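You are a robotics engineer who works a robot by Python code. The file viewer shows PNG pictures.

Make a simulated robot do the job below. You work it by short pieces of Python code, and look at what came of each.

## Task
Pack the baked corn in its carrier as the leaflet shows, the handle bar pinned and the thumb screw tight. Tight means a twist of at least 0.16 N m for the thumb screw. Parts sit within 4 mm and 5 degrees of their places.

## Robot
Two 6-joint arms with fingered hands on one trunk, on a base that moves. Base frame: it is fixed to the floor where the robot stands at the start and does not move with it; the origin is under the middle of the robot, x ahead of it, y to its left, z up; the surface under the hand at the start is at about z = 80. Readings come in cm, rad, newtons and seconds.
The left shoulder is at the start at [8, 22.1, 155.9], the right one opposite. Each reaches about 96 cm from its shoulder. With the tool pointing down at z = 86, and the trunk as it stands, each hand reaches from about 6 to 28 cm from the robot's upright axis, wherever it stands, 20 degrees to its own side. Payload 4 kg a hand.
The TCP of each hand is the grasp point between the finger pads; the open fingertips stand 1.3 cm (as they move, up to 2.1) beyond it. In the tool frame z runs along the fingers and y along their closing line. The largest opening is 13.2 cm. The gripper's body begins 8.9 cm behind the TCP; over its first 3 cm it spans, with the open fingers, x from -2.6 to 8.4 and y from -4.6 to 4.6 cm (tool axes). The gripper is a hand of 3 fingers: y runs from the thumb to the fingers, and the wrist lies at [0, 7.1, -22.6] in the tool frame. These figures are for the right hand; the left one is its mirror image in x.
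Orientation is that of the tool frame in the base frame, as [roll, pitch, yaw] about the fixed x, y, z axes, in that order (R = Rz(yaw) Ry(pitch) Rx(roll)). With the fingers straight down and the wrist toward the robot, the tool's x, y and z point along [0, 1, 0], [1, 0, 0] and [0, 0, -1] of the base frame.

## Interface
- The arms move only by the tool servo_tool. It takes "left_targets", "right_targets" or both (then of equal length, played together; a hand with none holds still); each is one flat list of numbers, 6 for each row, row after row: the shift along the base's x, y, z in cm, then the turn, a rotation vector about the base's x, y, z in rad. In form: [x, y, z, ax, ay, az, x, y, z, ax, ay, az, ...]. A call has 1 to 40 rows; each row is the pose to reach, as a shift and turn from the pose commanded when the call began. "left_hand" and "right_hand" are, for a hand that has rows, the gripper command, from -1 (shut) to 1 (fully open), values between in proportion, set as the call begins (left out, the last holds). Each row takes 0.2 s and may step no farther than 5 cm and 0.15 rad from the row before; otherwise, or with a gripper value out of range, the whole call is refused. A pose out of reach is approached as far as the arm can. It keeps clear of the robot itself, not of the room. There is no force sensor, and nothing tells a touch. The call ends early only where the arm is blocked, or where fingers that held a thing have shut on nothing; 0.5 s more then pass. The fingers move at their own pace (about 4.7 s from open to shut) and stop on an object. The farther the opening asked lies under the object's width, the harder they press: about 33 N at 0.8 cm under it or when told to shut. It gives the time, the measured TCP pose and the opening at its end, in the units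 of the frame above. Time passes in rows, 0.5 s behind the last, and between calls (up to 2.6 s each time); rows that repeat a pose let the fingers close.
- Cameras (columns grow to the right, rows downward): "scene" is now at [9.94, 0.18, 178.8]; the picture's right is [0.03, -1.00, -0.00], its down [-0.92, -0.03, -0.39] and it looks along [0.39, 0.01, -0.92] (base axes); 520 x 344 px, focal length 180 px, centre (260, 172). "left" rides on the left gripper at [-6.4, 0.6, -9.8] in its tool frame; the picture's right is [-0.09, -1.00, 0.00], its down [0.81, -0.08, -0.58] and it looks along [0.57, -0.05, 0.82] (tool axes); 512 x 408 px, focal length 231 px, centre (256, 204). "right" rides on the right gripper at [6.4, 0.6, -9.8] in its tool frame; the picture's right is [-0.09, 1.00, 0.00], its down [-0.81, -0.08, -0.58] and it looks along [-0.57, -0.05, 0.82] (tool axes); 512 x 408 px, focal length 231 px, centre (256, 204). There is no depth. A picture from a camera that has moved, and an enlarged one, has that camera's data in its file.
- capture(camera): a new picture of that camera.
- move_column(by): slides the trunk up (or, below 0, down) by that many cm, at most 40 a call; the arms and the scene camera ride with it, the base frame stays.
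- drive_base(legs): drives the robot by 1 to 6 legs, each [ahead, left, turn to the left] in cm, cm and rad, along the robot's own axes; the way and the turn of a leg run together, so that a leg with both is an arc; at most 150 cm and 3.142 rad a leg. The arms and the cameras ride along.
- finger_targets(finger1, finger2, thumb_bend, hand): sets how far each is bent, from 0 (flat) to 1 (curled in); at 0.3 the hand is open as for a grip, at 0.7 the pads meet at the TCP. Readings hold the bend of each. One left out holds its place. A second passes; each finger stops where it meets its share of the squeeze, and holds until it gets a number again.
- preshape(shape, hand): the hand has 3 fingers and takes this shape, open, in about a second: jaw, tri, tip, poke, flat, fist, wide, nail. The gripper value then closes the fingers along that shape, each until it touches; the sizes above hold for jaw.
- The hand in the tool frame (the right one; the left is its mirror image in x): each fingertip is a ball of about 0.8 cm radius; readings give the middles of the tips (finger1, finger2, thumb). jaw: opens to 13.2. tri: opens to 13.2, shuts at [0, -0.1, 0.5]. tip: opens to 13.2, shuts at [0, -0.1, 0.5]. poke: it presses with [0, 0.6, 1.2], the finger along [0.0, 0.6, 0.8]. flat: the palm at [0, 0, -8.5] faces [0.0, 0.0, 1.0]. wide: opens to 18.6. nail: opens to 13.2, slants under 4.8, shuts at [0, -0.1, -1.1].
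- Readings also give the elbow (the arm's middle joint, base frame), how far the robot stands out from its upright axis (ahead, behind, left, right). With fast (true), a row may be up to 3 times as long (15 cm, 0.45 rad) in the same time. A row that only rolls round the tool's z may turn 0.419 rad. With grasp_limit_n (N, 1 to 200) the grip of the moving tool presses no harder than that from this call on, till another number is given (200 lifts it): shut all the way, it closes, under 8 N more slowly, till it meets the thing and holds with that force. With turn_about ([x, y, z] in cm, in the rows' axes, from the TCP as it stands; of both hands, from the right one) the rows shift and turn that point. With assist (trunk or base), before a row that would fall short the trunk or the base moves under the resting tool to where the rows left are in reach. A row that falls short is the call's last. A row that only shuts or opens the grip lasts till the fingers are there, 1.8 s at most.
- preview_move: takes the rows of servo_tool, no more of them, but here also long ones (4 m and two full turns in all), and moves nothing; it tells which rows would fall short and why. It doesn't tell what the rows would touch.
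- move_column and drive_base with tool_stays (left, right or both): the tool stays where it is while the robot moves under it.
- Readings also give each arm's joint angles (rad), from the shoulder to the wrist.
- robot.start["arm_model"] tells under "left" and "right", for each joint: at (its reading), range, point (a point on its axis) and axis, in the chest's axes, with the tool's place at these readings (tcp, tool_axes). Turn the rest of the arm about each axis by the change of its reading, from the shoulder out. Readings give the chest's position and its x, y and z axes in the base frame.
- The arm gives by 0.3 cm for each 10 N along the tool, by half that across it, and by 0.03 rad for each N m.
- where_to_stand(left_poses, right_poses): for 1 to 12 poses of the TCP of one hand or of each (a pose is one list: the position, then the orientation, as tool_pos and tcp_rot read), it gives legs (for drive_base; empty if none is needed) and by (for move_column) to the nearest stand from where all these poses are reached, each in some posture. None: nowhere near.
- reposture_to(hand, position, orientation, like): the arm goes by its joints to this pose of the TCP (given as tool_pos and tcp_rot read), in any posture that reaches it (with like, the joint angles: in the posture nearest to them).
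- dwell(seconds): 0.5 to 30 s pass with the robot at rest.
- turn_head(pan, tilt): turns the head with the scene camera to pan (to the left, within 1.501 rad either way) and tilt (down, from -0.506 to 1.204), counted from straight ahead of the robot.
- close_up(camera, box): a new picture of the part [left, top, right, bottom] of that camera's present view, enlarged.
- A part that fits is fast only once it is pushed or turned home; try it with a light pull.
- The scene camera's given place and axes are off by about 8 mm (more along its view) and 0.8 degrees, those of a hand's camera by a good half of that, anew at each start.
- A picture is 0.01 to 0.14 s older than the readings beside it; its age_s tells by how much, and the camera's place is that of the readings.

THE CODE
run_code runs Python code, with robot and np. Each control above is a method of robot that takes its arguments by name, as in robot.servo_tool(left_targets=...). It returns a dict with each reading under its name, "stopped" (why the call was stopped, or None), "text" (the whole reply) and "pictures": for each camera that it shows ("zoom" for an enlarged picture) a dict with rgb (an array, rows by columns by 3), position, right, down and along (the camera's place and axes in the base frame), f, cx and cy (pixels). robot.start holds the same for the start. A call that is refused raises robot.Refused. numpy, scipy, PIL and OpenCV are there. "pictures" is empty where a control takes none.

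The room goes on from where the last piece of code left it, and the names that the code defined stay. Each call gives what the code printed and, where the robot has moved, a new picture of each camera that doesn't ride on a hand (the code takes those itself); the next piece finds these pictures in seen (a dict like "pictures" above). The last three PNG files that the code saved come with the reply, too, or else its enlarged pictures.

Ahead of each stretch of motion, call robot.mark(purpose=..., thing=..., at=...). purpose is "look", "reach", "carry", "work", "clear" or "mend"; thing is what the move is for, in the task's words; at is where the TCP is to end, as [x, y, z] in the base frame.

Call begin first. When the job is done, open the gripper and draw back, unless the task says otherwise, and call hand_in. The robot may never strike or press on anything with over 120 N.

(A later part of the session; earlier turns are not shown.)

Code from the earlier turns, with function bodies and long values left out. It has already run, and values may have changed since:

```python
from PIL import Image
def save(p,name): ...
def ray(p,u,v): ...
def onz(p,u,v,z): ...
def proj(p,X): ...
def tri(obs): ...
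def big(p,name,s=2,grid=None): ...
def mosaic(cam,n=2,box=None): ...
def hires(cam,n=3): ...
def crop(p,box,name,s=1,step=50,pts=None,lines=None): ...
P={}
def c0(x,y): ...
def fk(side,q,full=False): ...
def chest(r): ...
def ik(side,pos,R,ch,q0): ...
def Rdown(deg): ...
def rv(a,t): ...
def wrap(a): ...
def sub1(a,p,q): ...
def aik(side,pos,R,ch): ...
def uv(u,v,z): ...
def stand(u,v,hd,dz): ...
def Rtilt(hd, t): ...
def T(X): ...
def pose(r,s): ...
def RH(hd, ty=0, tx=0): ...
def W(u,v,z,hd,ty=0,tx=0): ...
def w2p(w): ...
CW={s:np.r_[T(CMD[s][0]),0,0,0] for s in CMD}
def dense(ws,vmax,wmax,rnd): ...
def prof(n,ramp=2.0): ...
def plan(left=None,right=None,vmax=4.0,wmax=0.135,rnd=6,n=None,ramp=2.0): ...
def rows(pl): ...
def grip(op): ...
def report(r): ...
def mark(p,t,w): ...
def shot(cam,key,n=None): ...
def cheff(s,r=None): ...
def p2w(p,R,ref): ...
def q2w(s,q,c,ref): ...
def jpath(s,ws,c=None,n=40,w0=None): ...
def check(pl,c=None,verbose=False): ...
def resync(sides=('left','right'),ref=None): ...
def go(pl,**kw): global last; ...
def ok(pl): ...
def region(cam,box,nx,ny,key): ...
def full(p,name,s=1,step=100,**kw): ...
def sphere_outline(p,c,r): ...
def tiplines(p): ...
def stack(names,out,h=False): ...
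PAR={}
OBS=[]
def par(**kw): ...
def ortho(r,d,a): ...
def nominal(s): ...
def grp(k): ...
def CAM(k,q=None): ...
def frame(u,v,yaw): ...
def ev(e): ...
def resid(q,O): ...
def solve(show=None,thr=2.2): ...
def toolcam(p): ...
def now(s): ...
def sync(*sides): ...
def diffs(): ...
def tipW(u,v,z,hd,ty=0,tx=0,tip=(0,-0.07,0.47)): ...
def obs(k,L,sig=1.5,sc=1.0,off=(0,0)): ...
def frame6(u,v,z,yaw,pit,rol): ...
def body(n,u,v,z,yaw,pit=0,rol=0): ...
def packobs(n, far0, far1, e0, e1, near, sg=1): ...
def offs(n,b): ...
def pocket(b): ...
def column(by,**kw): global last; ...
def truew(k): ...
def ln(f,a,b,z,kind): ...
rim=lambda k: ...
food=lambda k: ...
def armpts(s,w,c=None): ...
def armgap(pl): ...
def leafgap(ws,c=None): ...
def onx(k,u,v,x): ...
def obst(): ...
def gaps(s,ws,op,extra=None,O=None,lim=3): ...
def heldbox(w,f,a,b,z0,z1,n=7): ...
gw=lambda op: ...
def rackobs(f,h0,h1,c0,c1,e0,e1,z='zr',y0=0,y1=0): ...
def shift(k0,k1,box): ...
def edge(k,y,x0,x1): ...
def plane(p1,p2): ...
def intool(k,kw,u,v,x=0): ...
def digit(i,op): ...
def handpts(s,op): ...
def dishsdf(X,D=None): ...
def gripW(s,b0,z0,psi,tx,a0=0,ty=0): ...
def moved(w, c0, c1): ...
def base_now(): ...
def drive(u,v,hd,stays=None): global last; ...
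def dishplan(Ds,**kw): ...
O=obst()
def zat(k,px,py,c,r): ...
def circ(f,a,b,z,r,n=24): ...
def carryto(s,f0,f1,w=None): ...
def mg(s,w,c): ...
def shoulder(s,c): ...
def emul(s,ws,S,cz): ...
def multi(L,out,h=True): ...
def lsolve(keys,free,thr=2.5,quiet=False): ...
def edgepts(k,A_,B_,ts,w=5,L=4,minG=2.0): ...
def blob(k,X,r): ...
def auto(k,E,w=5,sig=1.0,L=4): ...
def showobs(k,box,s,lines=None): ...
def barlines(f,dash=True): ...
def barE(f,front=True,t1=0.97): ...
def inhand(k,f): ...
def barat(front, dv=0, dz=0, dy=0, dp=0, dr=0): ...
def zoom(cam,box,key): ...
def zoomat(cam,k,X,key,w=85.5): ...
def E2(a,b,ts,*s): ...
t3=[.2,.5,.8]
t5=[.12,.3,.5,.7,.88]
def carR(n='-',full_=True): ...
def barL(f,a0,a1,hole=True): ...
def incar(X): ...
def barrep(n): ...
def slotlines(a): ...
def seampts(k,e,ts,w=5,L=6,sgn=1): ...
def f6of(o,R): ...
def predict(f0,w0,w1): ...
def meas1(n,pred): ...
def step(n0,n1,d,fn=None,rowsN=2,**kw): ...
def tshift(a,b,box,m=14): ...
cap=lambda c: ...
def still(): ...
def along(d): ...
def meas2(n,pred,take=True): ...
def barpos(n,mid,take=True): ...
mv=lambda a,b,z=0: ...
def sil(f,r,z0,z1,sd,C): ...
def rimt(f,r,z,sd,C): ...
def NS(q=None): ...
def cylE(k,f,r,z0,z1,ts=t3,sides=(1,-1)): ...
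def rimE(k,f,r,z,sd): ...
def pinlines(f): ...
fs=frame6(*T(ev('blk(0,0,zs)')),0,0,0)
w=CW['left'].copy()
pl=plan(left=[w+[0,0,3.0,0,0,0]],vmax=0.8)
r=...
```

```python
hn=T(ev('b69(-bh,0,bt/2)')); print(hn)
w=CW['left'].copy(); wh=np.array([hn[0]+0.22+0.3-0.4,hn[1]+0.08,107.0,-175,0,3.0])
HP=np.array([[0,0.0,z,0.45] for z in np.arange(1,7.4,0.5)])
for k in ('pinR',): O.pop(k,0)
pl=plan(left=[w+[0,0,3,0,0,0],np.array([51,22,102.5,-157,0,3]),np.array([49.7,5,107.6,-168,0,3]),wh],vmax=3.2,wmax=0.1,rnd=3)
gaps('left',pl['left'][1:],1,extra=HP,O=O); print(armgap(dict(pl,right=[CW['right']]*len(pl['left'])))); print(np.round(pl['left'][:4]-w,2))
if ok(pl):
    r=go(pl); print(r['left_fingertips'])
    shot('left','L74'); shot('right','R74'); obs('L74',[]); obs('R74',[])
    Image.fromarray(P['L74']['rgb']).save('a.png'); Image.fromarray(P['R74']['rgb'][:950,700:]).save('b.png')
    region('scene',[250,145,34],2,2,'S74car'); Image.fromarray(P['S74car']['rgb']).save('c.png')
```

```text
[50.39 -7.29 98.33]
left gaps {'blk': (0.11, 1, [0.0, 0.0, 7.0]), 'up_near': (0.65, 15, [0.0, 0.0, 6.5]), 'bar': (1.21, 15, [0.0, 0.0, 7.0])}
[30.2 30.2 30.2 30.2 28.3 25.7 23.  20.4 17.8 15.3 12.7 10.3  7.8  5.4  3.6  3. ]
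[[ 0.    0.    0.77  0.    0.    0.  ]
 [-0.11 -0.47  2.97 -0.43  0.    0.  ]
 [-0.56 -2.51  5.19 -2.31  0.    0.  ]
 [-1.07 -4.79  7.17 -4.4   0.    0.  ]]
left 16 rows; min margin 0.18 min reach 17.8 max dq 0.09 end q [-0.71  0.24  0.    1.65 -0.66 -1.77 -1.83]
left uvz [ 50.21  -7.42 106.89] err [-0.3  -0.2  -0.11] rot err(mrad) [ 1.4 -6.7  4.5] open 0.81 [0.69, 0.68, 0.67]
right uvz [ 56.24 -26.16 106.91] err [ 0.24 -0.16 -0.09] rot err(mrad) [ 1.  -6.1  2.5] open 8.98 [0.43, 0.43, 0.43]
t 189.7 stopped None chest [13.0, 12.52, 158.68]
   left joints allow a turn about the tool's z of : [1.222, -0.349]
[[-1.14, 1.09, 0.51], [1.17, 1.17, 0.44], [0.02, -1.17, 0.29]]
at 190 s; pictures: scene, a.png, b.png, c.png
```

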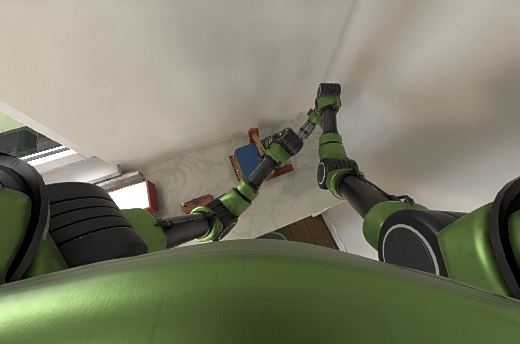

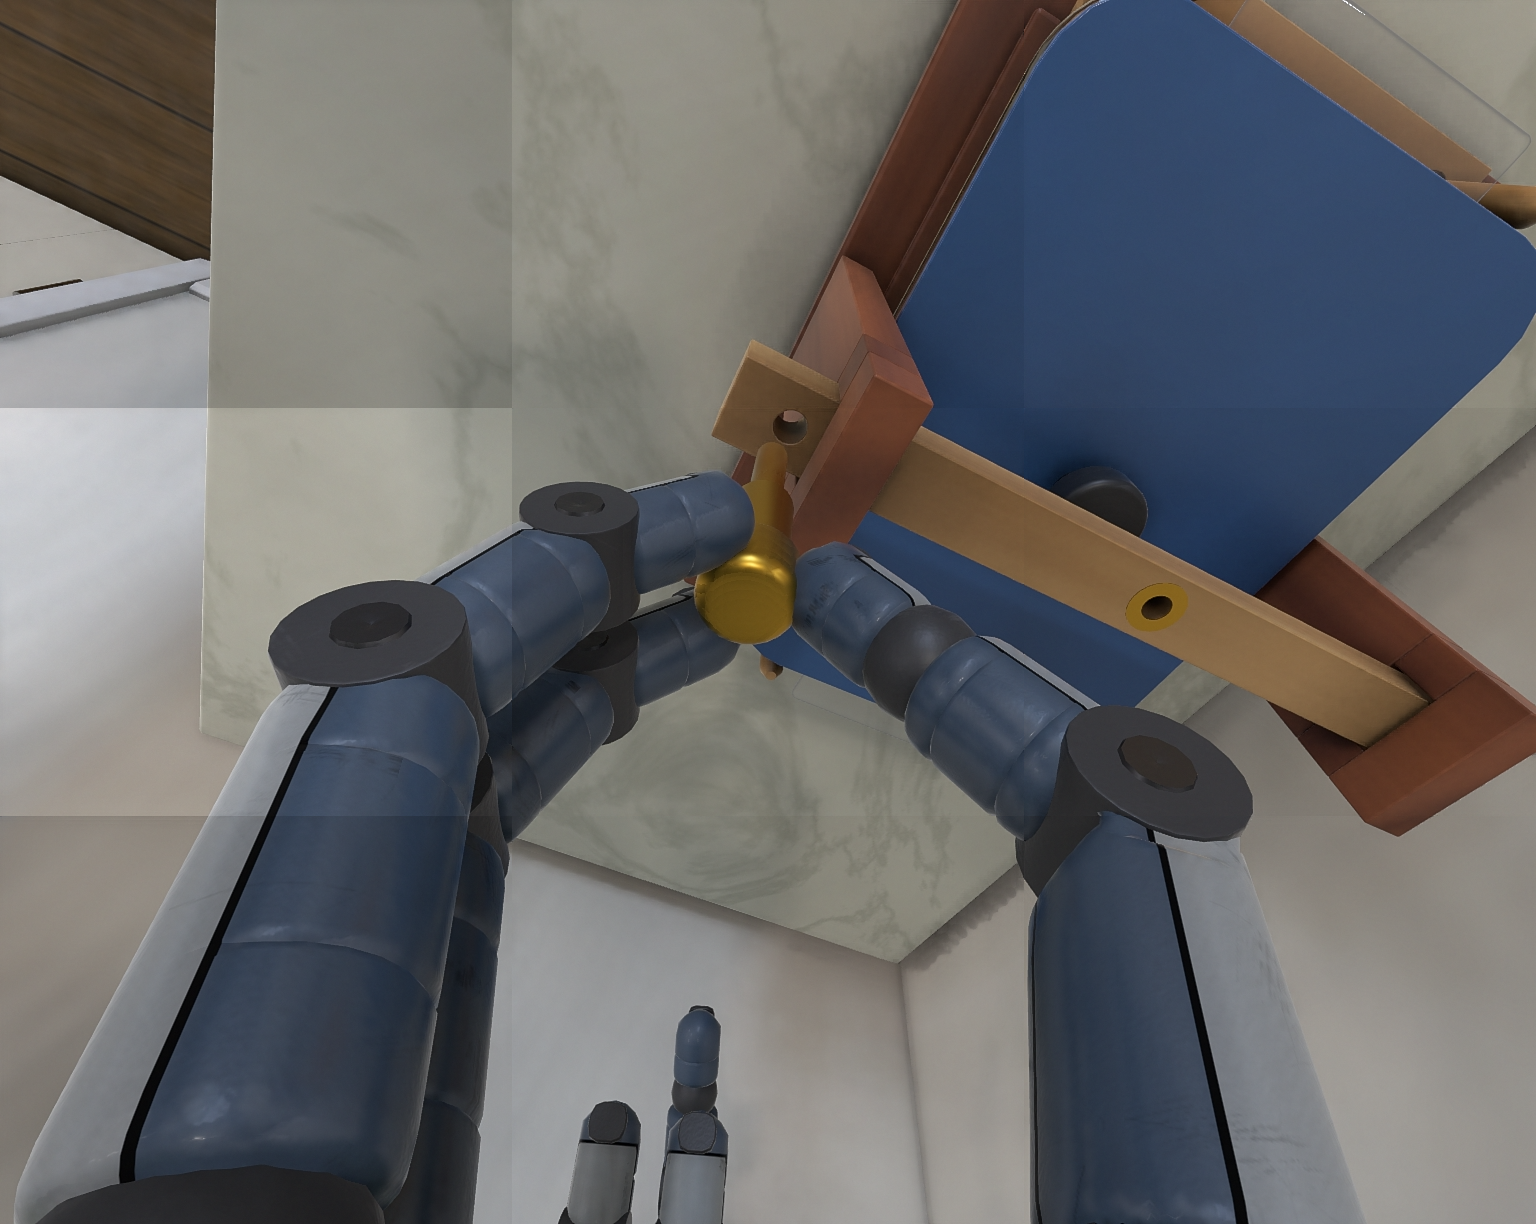

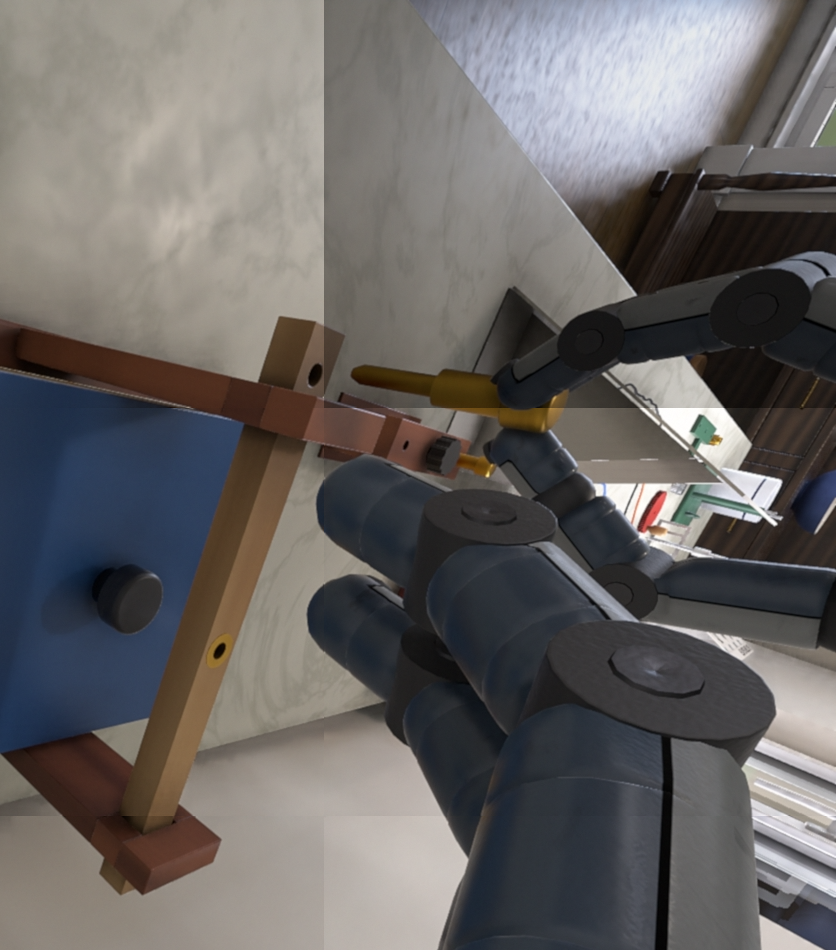

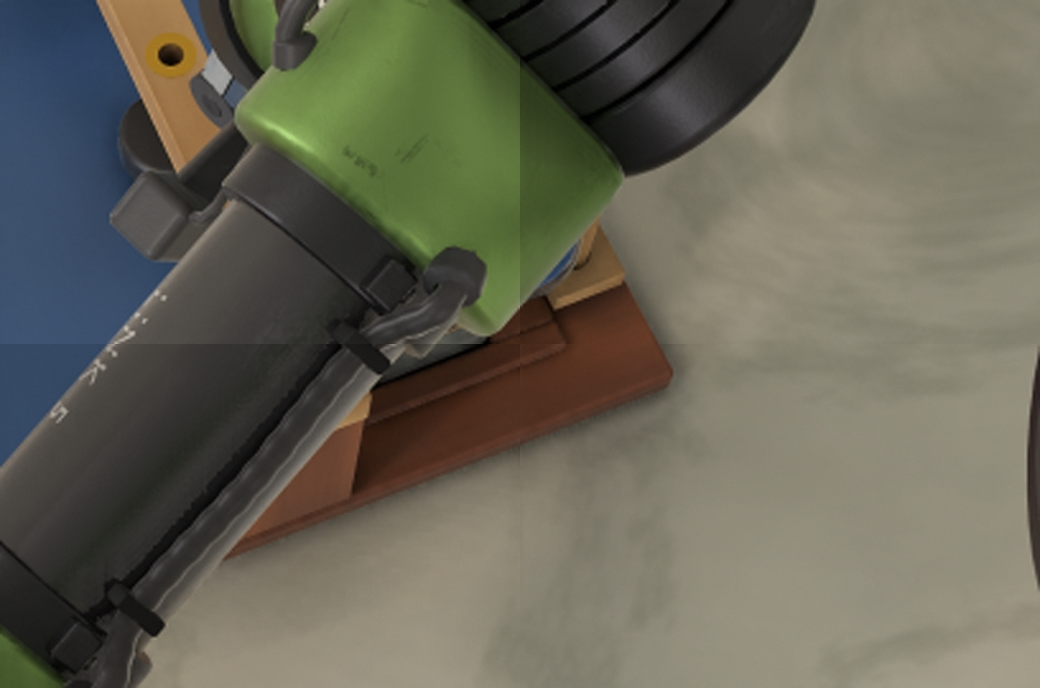

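```python
zoomat('right','R74',uv(50.2,-7.3,101.6),'R74z',100); zoomat('left','L74',uv(50.2,-7.3,103),'L74z',100)
multi([(P['R74z'],[0,60,512,340],1.9),(P['L74z'],[80,0,440,408],1.9)],'a.png')
```

```text
at 190 s; pictures: a.png
```

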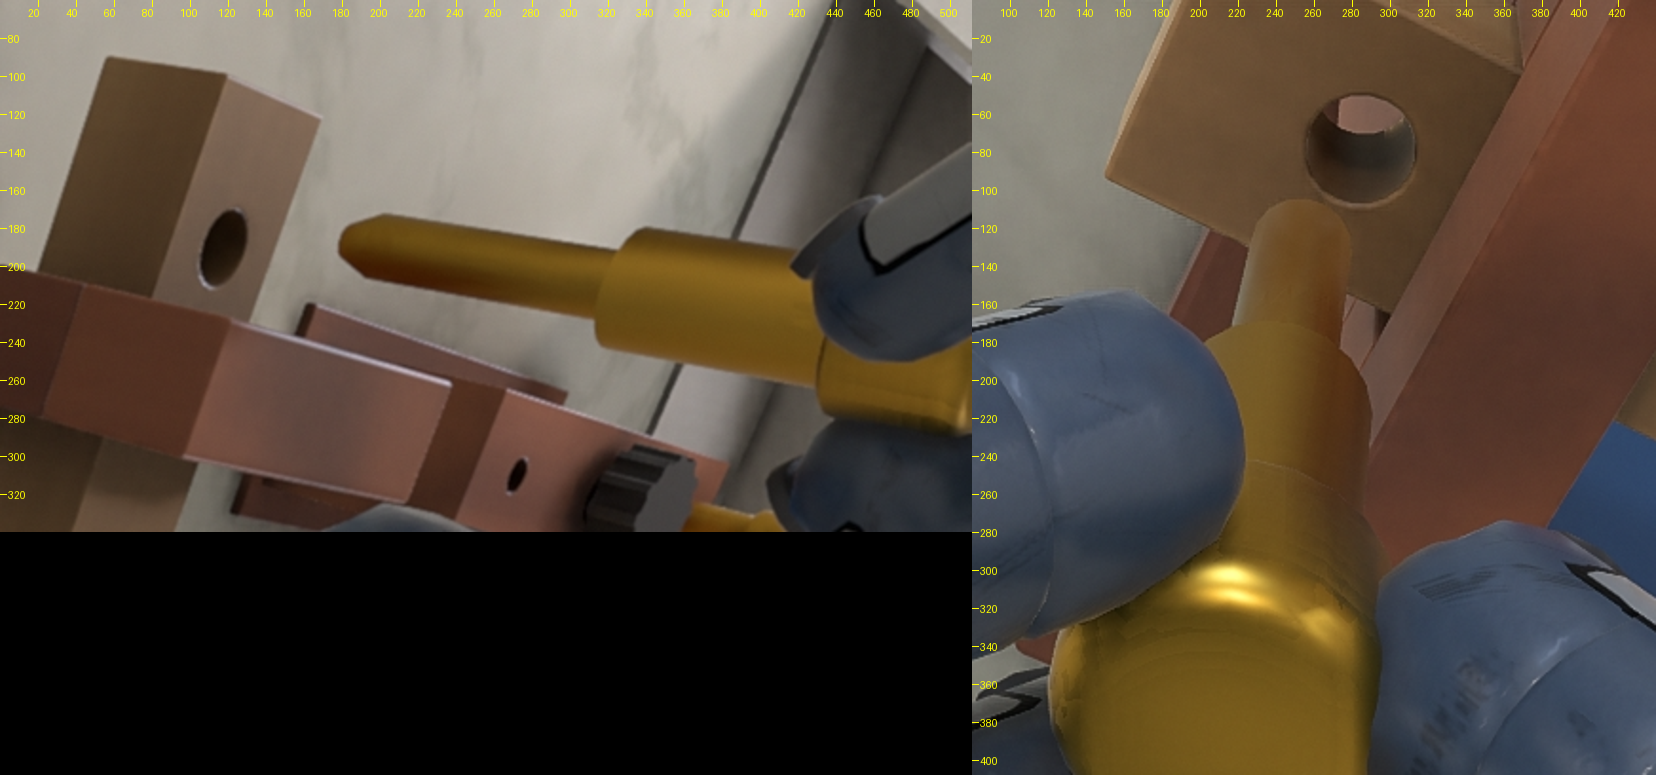

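```python
par(sr=(0.4,0.03),pc=(6.6,0.3),pt=(7.1,0.3))
obs('R74z',[('b69(-bl,-bw,-bt/2)',106,55),('b69(-bl,-bw,bt/2)',227,72),('b69(-bl,bw,bt/2)',324,118),('b69(-bh,0,bt/2)',223,249),('car(-A,-wb,zu)',232,319),('car(-A,wb,zu)',454,383),('car(-Ai,-wb,zu)',182,459),('car(-Ai,wb,zu)',409,503)],1.0,1.9,(0,60))
obs('R74',[('car(Ai,wb,zu)',222,840),('car(A,-wb,zu)',142,897),('b69(0,0,bt/2)',219.5,651.5)],1.5,1,(700,0))
obs('L74z',[('b69(-bh,0,bt/2)',1360,150),('b69(-bl,-bw,bt/2)',1103,179)],1.0,1.9,(80-972/1.9,0))
obs('L74',[('car(-Ai,wb,zu)',934,404),('car(-A,wb,zu)',873,374),('b69(0,0,bt/2)',1157,607),('car(A,-wb,zu)',1398,837),('car(-A,wb,zb)',843,256),('car(-da,-db,zd)',773,675)],1.5)
obs('S70car',[('b69(0,0,bt/2)',540,405),('b69(-bh,0,bt/2)',685.5,712),('car(-Ai,wb,zu)',583,650),('car(-Ai,-wb,zu)',740,591),('car(A,wb,zu)',340,132),('car(A,-wb,zu)',486,84)],1.5)
tw=truew('L74'); body('q74',50.1,-7.45,107.1,(0,0.01),0,0)
obs('R74z',[('q74(0,0,-pt)',346,242,2)],1,1.9,(0,60)); obs('L74',[('q74(0,0,0)',743,610,4)]); obs('L74z',[('q74(0,0,-pc)',1301,247,3)],1.0,1.9,(80-972/1.9,0)); obs('R74z',[('q74(0,0,-pl_)',622,287,3)],1,1.9,(0,60))
K=['R74z','R74','L74z','L74','S70car','L69']
lsolve(K,'^(q74|b69_[uvy])')
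def pinR(k,f): return cylE(k,f,'sr','-pl_-.4','-pc+.1',t5)+cylE(k,f,'nr','-hh-.7','-pl_+.2',t3)+rimE(k,f,'nr','-pl_',1)
def pinL(k,f): return cylE(k,f,'sr','-pl_-1.2','-pc+.1',t3)+rimE(k,f,'sr','-pc',1)+rimE(k,f,'nr','-pl_',1)+rimE(k,f,'hr-.04','-.13',-1)
for w in (6,3):
    auto('R74z',pinR('R74z','q74'),w); auto('L74z',pinL('L74z','q74'),w,L=2); lsolve(K,'^(q74|b69_[uvy]|sr|pc|pt|nr|pl_)',quiet=w>3)
    if w>3: OBS[:]=[o for o in OBS if not o[1].startswith(('sil(','rimt('))]
def pinrep(n,hole,tip='pt'):
    f=NS()[n]; h=ev(hole); t=T(f(0,0,-PAR[tip])-h); c=T(f(0,0,0)-h); print('tip-hole',t,'top-hole',c,'tilt deg u,v',np.degrees((c-t)[:2]/PAR[tip]))
pinrep('q74','b69(-bh,0,bt/2)'); barrep('b69'); print(truew('L74'),CW['left'])
def pinlines(f): q=PAR; return [circ(f,0,0,z,r) for z,r in ((0,q['hr']-.25),(-.25,q['hr']),(-q['hh'],q['hr']),(-q['pl_'],q['nr']),(-q['pc'],q['sr']),(-q['pt'],.15))]
Ls=pinlines(NS()['q74'])+barlines(NS()['b69'])
multi([showobs('R74z',[0,60,512,340],1.9,Ls),showobs('L74z',[80,0,440,408],1.9,Ls)],'a.png')
```

```text
rms 0.47
b69_u=63.07(0.01); b69_v=-7.31(0.02); b69_y=0.14(0.10); q74_u=49.90(0.06); q74_v=-7.56(0.09); q74_z=107.12(0.04); q74_y=-0.00(0.01); q74_p=-1.35(0.60); q74_r=0.59(0.82)
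rms 0.40
rms 0.40
b69_u=63.07(0.01); b69_v=-7.31(0.02); b69_y=0.14(0.10); nr=0.64(0.01); pl_=3.82(0.08); sr=0.38(0.00); pc=6.58(0.18); pt=7.22(0.10); q74_u=49.90(0.02); q74_v=-7.57(0.08); q74_z=107.17(0.09); q74_y=0.00(0.01); q74_p=-1.28(0.25); q74_r=1.08(1.09)
tip-hole [-0.35 -0.1   1.62] top-hole [-0.51 -0.23  8.84] tilt deg u,v [-1.28 -1.08]
front [14.44 -0.04 -0.04] mid [-0.05  0.03 -0.04] rear [-14.53   0.1   -0.04] roll 0.01
[  50.16   -7.34  107.01 -174.82    0.03    2.82] [  50.51   -7.21  107.   -175.      0.      3.  ]
at 190 s; pictures: a.png
```

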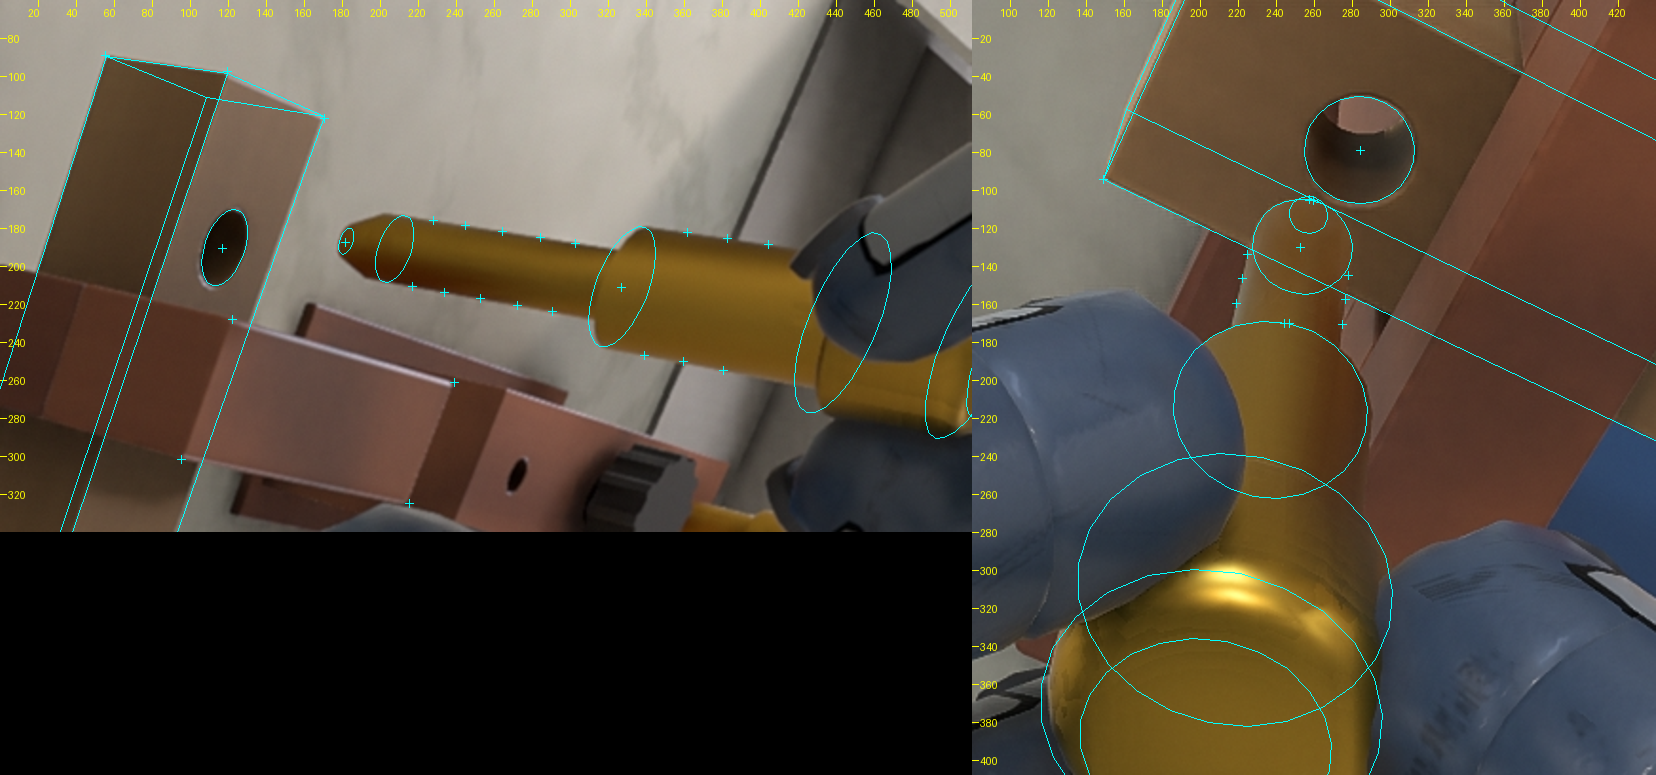

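```python
hn=T(ev('b69(-bh,0,bt/2)')); f0=NS()['q74']; w74=CW['left'].copy()
at=lambda h:carryto('left',f0,frame6(hn[0],hn[1]-0.05,hn[2]+PAR['pt']+h,0,0,0.4),w74)
print(at(0.3),at(-3.5))
print(armgap({'left':[at(h) for h in (0,-1,-2,-3.5)],'right':[CW['right']]*4}))
pl=plan(left=[at(0.9),at(0.2),at(-1.0)],vmax=0.6,wmax=0.015,rnd=1); print(np.round(pl['left']-w74,2))
if ok(pl) and armgap({'left':[at(-1)],'right':[CW['right']]})[0]>1:
    r=go(pl); print(r['left_fingertips'])
    zoomat('right','R74',uv(50.2,-7.3,100.6),'R75z',100); zoom('left',[205,120,305,199.7],'L75z')
    multi([(P['R75z'],[0,60,512,340],1.9),(P['L75z'],[80,0,440,408],1.9)],'a.png')
```

```text
[  51.02   -7.04  105.67 -174.99   -0.2     4.44] [  51.02   -7.04  101.87 -174.99   -0.2     4.44]
[3.9 4.  4.1 4.4]
[[ 0.07  0.03 -0.1   0.   -0.03  0.2 ]
 [ 0.28  0.1  -0.41  0.   -0.11  0.81]
 [ 0.49  0.17 -0.93  0.01 -0.19  1.4 ]
 [ 0.5   0.18 -1.5   0.01 -0.2   1.44]
 [ 0.5   0.18 -2.07  0.01 -0.2   1.44]
 [ 0.5   0.18 -2.49  0.01 -0.2   1.44]
 [ 0.5   0.18 -2.63  0.01 -0.2   1.44]]
left 7 rows; min margin 0.24 min reach 16.7 max dq 0.01 end q [-0.69  0.22  0.    1.6  -0.62 -1.71 -1.8 ]
left uvz [ 50.81  -7.04 104.62] err [-0.2  -0.    0.25] rot err(mrad) [ 6.5 -4.9  4.4] open 0.81 [0.69, 0.68, 0.67]
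right uvz [ 56.23 -26.15 106.91] err [ 0.23 -0.15 -0.09] rot err(mrad) [ 1.  -6.1  2.5] open 8.98 [0.43, 0.43, 0.43]
t 191.4 stopped None chest [13.01, 12.53, 158.68]
   left joints allow a turn about the tool's z of : [1.222, -0.524]
[[-1.14, 1.09, 0.51], [1.17, 1.17, 0.44], [0.02, -1.17, 0.29]]
at 191 s; pictures: scene, a.png
```

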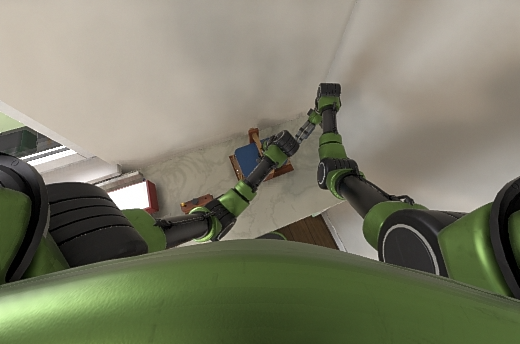

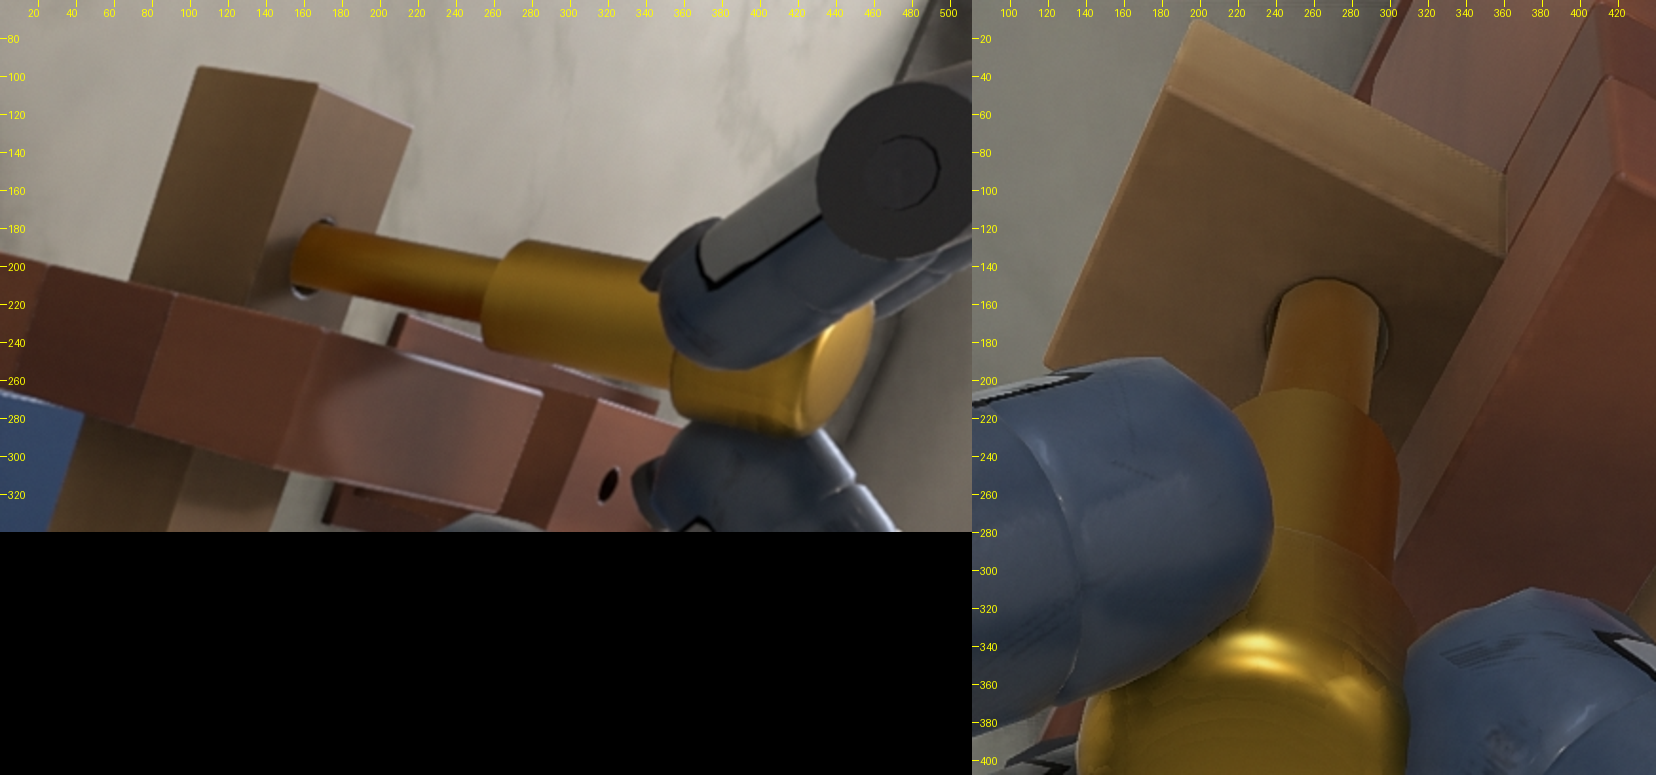

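```python
pl=plan(left=[at(-3.5)+[-0.02,-0.06,0,0,0,0]],vmax=0.7)
if ok(pl):
    r=go(pl); print(r['left_fingertips'])
    zoomat('right','R74',uv(50.2,-7.3,99),'R76z',100); zoom('left',[205,130,305,209.7],'L76z')
    multi([(P['R76z'],[0,60,512,340],1.9),(P['L76z'],[80,0,440,408],1.9)],'a.png')
```

```text
left 6 rows; min margin 0.31 min reach 15.1 max dq 0.02 end q [-0.69  0.21  0.    1.53 -0.62 -1.64 -1.75]
left uvz [ 50.68  -7.07 102.03] err [-0.32  0.03  0.16] rot err(mrad) [ 6.5 -4.9  4.4] open 0.81 [0.69, 0.68, 0.67]
right uvz [ 56.23 -26.14 106.92] err [ 0.23 -0.14 -0.08] rot err(mrad) [ 1.  -6.1  2.5] open 8.98 [0.43, 0.43, 0.43]
t 193.0 stopped None chest [13.01, 12.54, 158.68]
   left joints allow a turn about the tool's z of : [1.222, -0.524]
[[-1.14, 1.09, 0.51], [1.17, 1.17, 0.44], [0.02, -1.17, 0.29]]
at 193 s; pictures: scene, a.png
```

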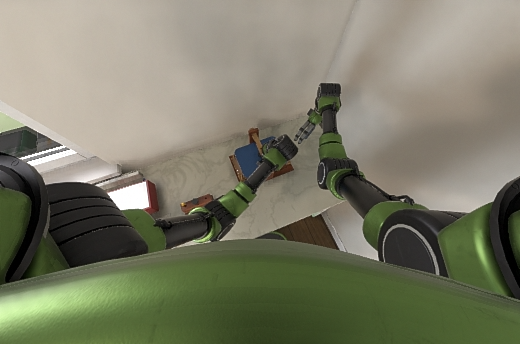

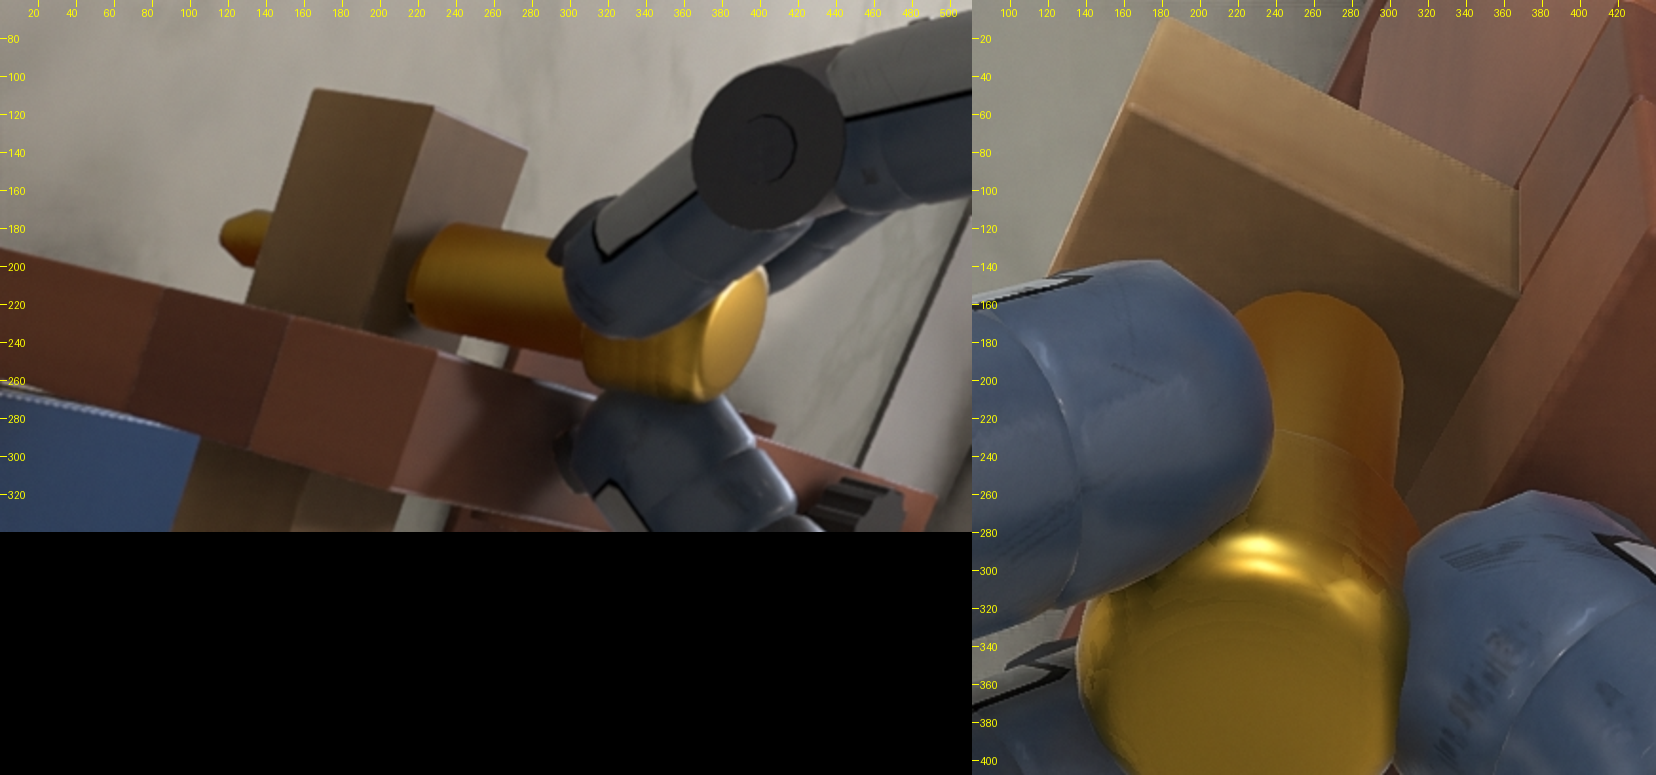

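```python
w=CW['left'].copy()
r=go({'left':[w+[0,0,-0.14,0,0,0],w+[0,0,-0.28,0,0,0]]}); print(r['left_fingertips'])
zoomat('right','R74',uv(50.2,-7.3,99),'R77z',100); zoom('left',[205,130,305,209.7],'L77z')
multi([(P['R76z'],[100,130,420,330],2.8),(P['R77z'],[100,130,420,330],2.8)],'a.png')
```

```text
left uvz [ 50.69  -7.09 101.98] err [-0.3   0.    0.39] rot err(mrad) [ 7.2 -6.8  1.4] open 0.8 [0.69, 0.68, 0.67]
right uvz [ 56.22 -26.13 106.93] err [ 0.22 -0.13 -0.07] rot err(mrad) [ 1.  -6.1  2.5] open 8.98 [0.43, 0.43, 0.43]
t 193.5 stopped None chest [12.98, 12.56, 158.69]
   left joints allow a turn about the tool's z of : [1.222, -0.524]
[[-1.14, 1.09, 0.51], [1.17, 1.17, 0.44], [0.02, -1.17, 0.29]]
at 194 s; pictures: scene, a.png
```

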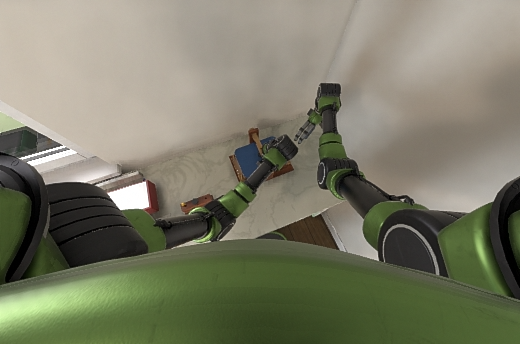

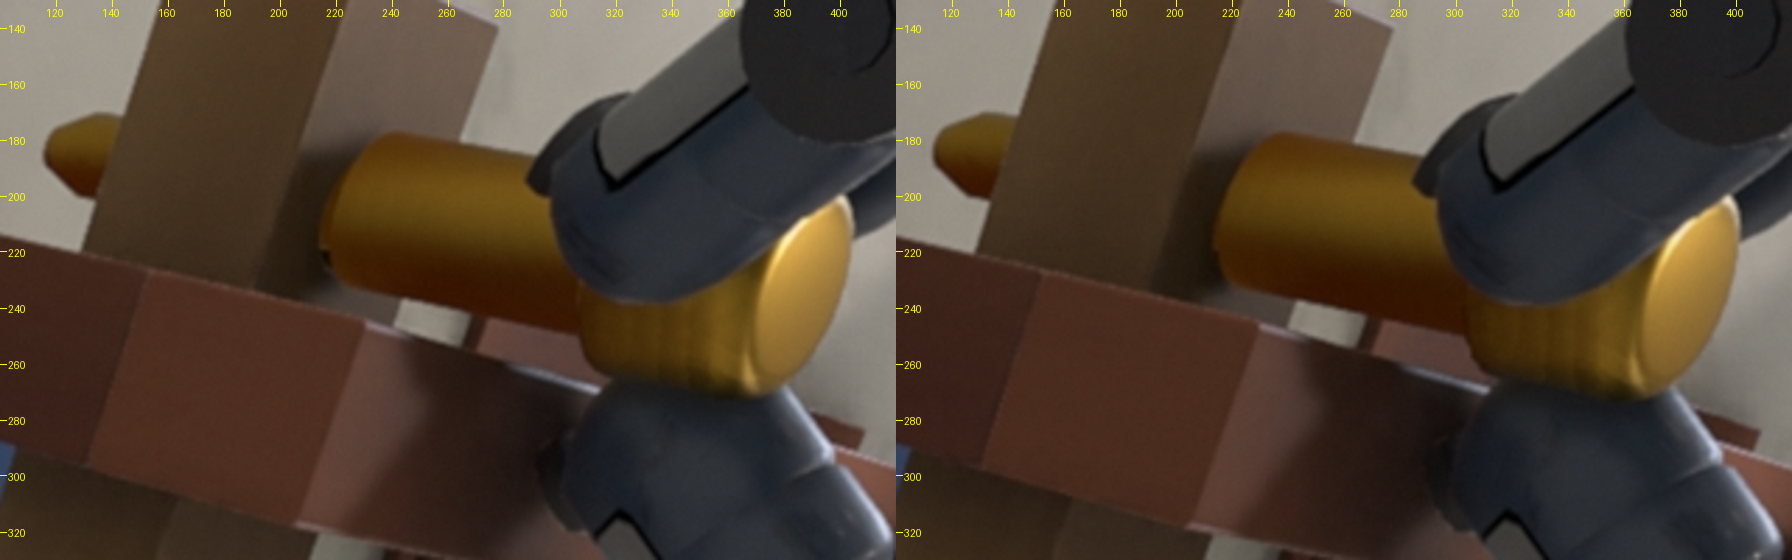

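```python
w=CW['left']+[0,0,0.25,0,0,0]; mark('clear','pin',w+[0,0,3,0,0,0])
r=go({'left':[w,w]},left_hand=grip(3.4))
zoomat('right','R74',uv(50.2,-7.3,99),'R78z',100); zoom('left',[205,130,305,209.7],'L78z')
multi([(P['R77z'],[100,130,420,330],2.8),(P['R78z'],[100,130,420,330],2.8)],'a.png')
```

```text
left uvz [ 50.68  -7.06 102.08] err [-0.31  0.03  0.24] rot err(mrad) [ 9.1 -6.1  1.4] open 3.75 [0.6, 0.6, 0.58]
right uvz [ 56.21 -26.13 106.94] err [ 0.21 -0.13 -0.06] rot err(mrad) [-0.9 -7.   4.5] open 8.98 [0.43, 0.43, 0.43]
t 194.6 stopped None chest [12.97, 12.57, 158.69]
   left joints allow a turn about the tool's z of : [1.222, -0.524]
at 195 s; pictures: scene, a.png
```

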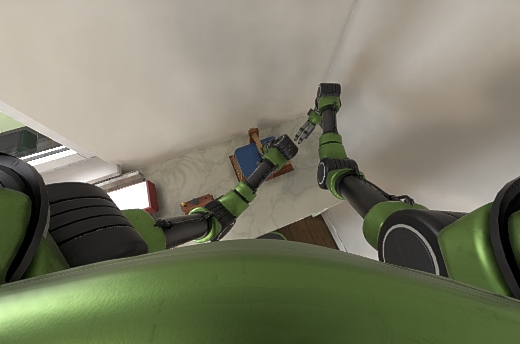

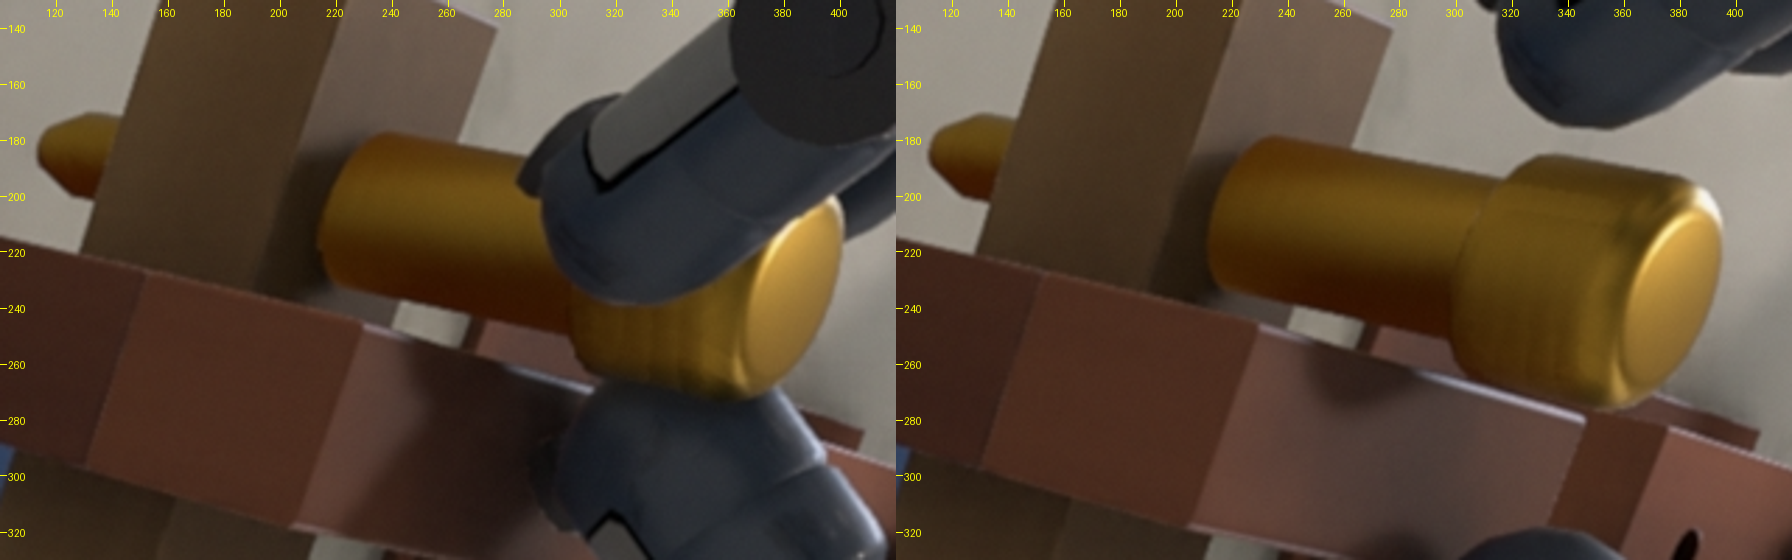

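```python
p2=T(ev('blk(0,pb,zpin)')); w=CW['left'].copy()
O['pinN']=((hn[0],hn[1],0),[-.8,.8],[-.8,.8],[95,102.2]); O['pinL']=((p2[0],p2[1],45),[-.8,.8],[-.8,.8],[86,90.1])
wg=np.array([p2[0]+0.47,p2[1]+0.21,89.93,-150,0,3.0])
pl=plan(left=[w+[0,0,2.6,0,0,0],np.array([51,0,105.3,-171,0,4]),np.array([52,22,100.5,-159,0,3]),wg+[0,-1.5,4.5,0,0,0],wg+[0,0,2,0,0,0],wg],vmax=3.6,wmax=0.1,rnd=3,ramp=2.5)
gaps('left',pl['left'],3.4,O=O); print(armgap(pl)); print(leafgap(pl['left'][-5:])); print(np.round(pl['left'][:4]-w,2),np.round(pl['left'][-4:]-wg,2)); print(ok(pl))
```

```text
left gaps {'up_near': (0.23, 1, [0.0, -2.6, 0.4]), 'bar': (2.22, 1, [0.0, -2.6, 0.4]), 'pinN': (0.26, 2, [1.2, 2.5, 0.5]), 'pinL': (0.44, 18, [-1.2, 2.5, 0.5]), 'screw': (1.27, 18, [1.2, 2.5, 0.5]), 'blk': (2.21, 18, [0.0, -2.6, 0.4])}
[ 4.2  4.7  7.2 10.1 13.  15.9 18.9 21.9 24.9 27.9 30.2 30.2 30.1 29.8 29.5 29.3 29.3 29.4]
[10.   6.8  4.4  4.   4.1]
[[ 0.    0.    0.7   0.    0.    0.  ]
 [ 0.    0.87  2.43  0.49  0.02 -0.05]
 [ 0.    4.13  3.1   2.32  0.11 -0.25]
 [ 0.05  7.64  3.18  4.28  0.18 -0.45]] [[-0.07 -2.89  4.92 -0.76  0.    0.  ]
 [ 0.   -0.47  2.73 -0.    0.    0.  ]
 [ 0.    0.    0.7   0.    0.    0.  ]
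 [ 0.    0.    0.    0.    0.    0.  ]]
left 18 rows; min margin 0.26 min reach 15.5 max dq 0.14 end q [ 0.59 -0.37  0.    1.77 -0.46 -0.9  -2.33]
True
at 195 s; pictures: scene
```

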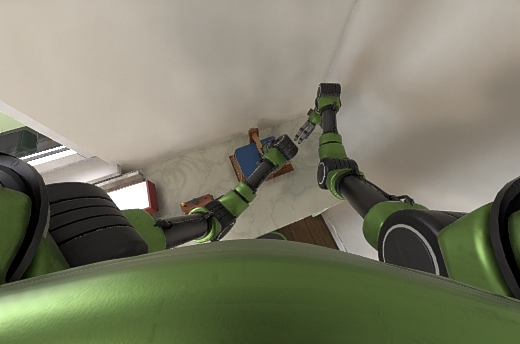

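```python
pl=plan(left=[w+[0,0,3.4,0,0,0],np.array([51,0,105.8,-171,0,4]),np.array([52,22,100.5,-159,0,3]),wg+[0,-1.5,5,0,0,0],wg+[0,0,2.8,0,0,0],wg],vmax=3.6,wmax=0.1,rnd=3,ramp=3)
gaps('left',pl['left'],3.4,O=O)
if ok(pl):
    mark('reach','pin',wg); r=go(pl,left_hand=grip(3.0))
    shot('left','L79'); zoomat('right','R74',fs.o,'R79z'); zoomat('right','R74',uv(50.2,-7.3,99),'R79y',100)
    obs('L79',[]); c=CAM('L79'); p,R=w2p(truew('L79'))
    ft=lambda a,b,z:p+R@np.array([0,0.23,0.44])+[a,b,z+0.6]
    multi([(c,[560,300,1000,760],1.5,{'lines':pinlines(ft)[:4]}),(P['R79z'],[230,100,460,300],3),(P['R79y'],[100,130,420,330],1.7)],'a.png'); print(r['left_fingertips'])
```

```text
left gaps {'up_near': (0.2, 1, [0.0, -2.6, 0.4]), 'bar': (2.18, 1, [0.0, -2.6, 0.4]), 'pinN': (0.3, 1, [1.2, 2.5, 0.5]), 'pinL': (0.44, 18, [-1.2, 2.5, 0.5]), 'screw': (1.27, 19, [1.2, 2.5, 0.5]), 'blk': (2.21, 19, [0.0, -2.6, 0.4])}
left 19 rows; min margin 0.25 min reach 15.4 max dq 0.14 end q [ 0.59 -0.37  0.    1.77 -0.46 -0.9  -2.33]
left uvz [52.56 40.7  90.1 ] err [-0.22  0.09  0.17] rot err(mrad) [ 3.4 -4.8  3.2] open 2.91 [0.61, 0.61, 0.61]
right uvz [ 56.16 -26.02 106.84] err [ 0.16 -0.02 -0.16] rot err(mrad) [-0.9 -7.   2.5] open 8.98 [0.43, 0.43, 0.43]
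t 199.1 stopped None chest [13.06, 12.87, 158.48]
   left joints allow a turn about the tool's z of : [0.349, -1.745]
[[-1.17, 2.26, 0.48], [1.28, 2.19, 0.52], [0.05, -2.37, 0.45]]
at 199 s; pictures: scene, a.png
```

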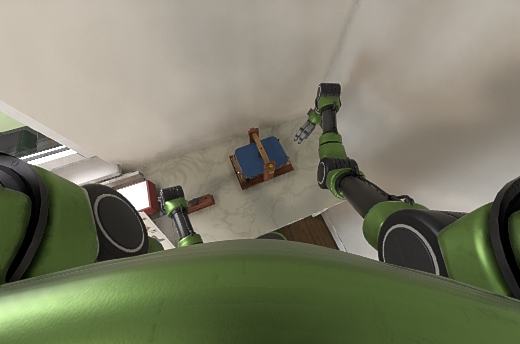

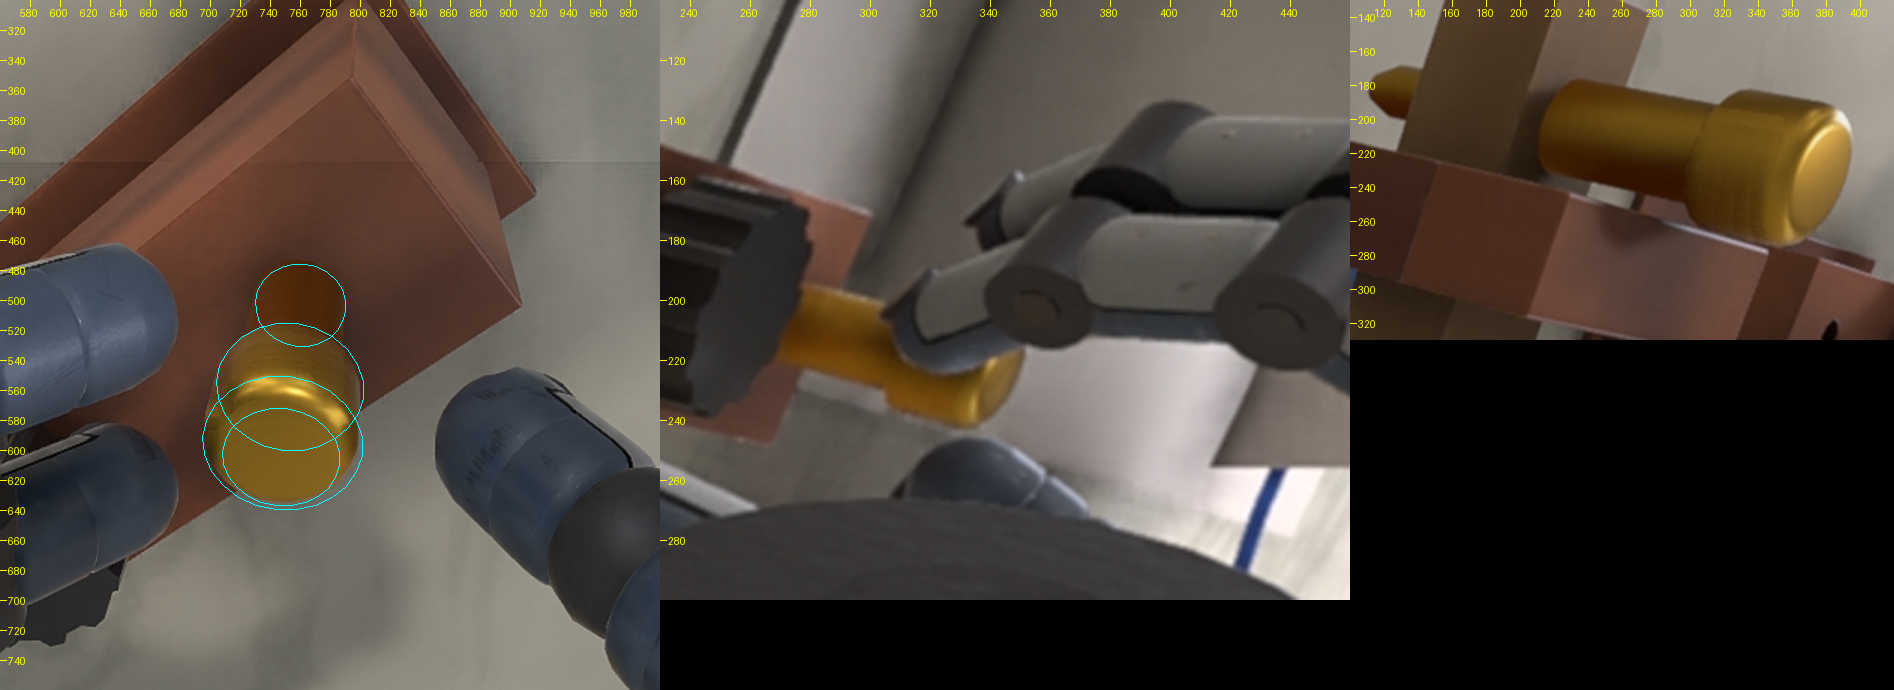

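```python
w=CW['left']+[0,0,-0.12,0,0,0]
r=go({'left':[w,w,w,w,w]},left_hand=-1); print(r['left_fingertips']); shot('left','L80')
if 0.75<r['left_opening']<1.3:
    hf=T(ev('b69(bh,0,bt/2)')); mark('carry','pin',[hf[0],hf[1],102])
    pl=plan(left=[w+[0,0,4.5,0,0,0]],vmax=1.0); r=go(pl); print(r['left_fingertips'])
shot('left','L81'); zoomat('right','R74',fs.o+[0,0,3],'R81z')
multi([(P['L74'],[560,400,1000,760],1.2),(P['L81'],[560,400,1000,760],1.2),(P['R81z'],[60,60,460,340],2)],'a.png')
```

```text
left uvz [52.48 40.64 89.96] err [-0.29  0.03  0.15] rot err(mrad) [ 2.  -6.2  3.2] open 0.67 [0.68, 0.68, 0.68]
right uvz [ 56.17 -26.02 106.84] err [ 0.17 -0.02 -0.16] rot err(mrad) [-0.9 -7.   2.5] open 8.98 [0.43, 0.43, 0.43]
t 200.8 stopped None chest [13.07, 12.87, 158.48]
   left joints allow a turn about the tool's z of : [0.349, -1.745]
[[-1.18, 1.02, 0.51], [1.12, 1.17, 0.58], [-0.01, -1.12, 0.43]]
at 201 s; pictures: scene, a.png
```

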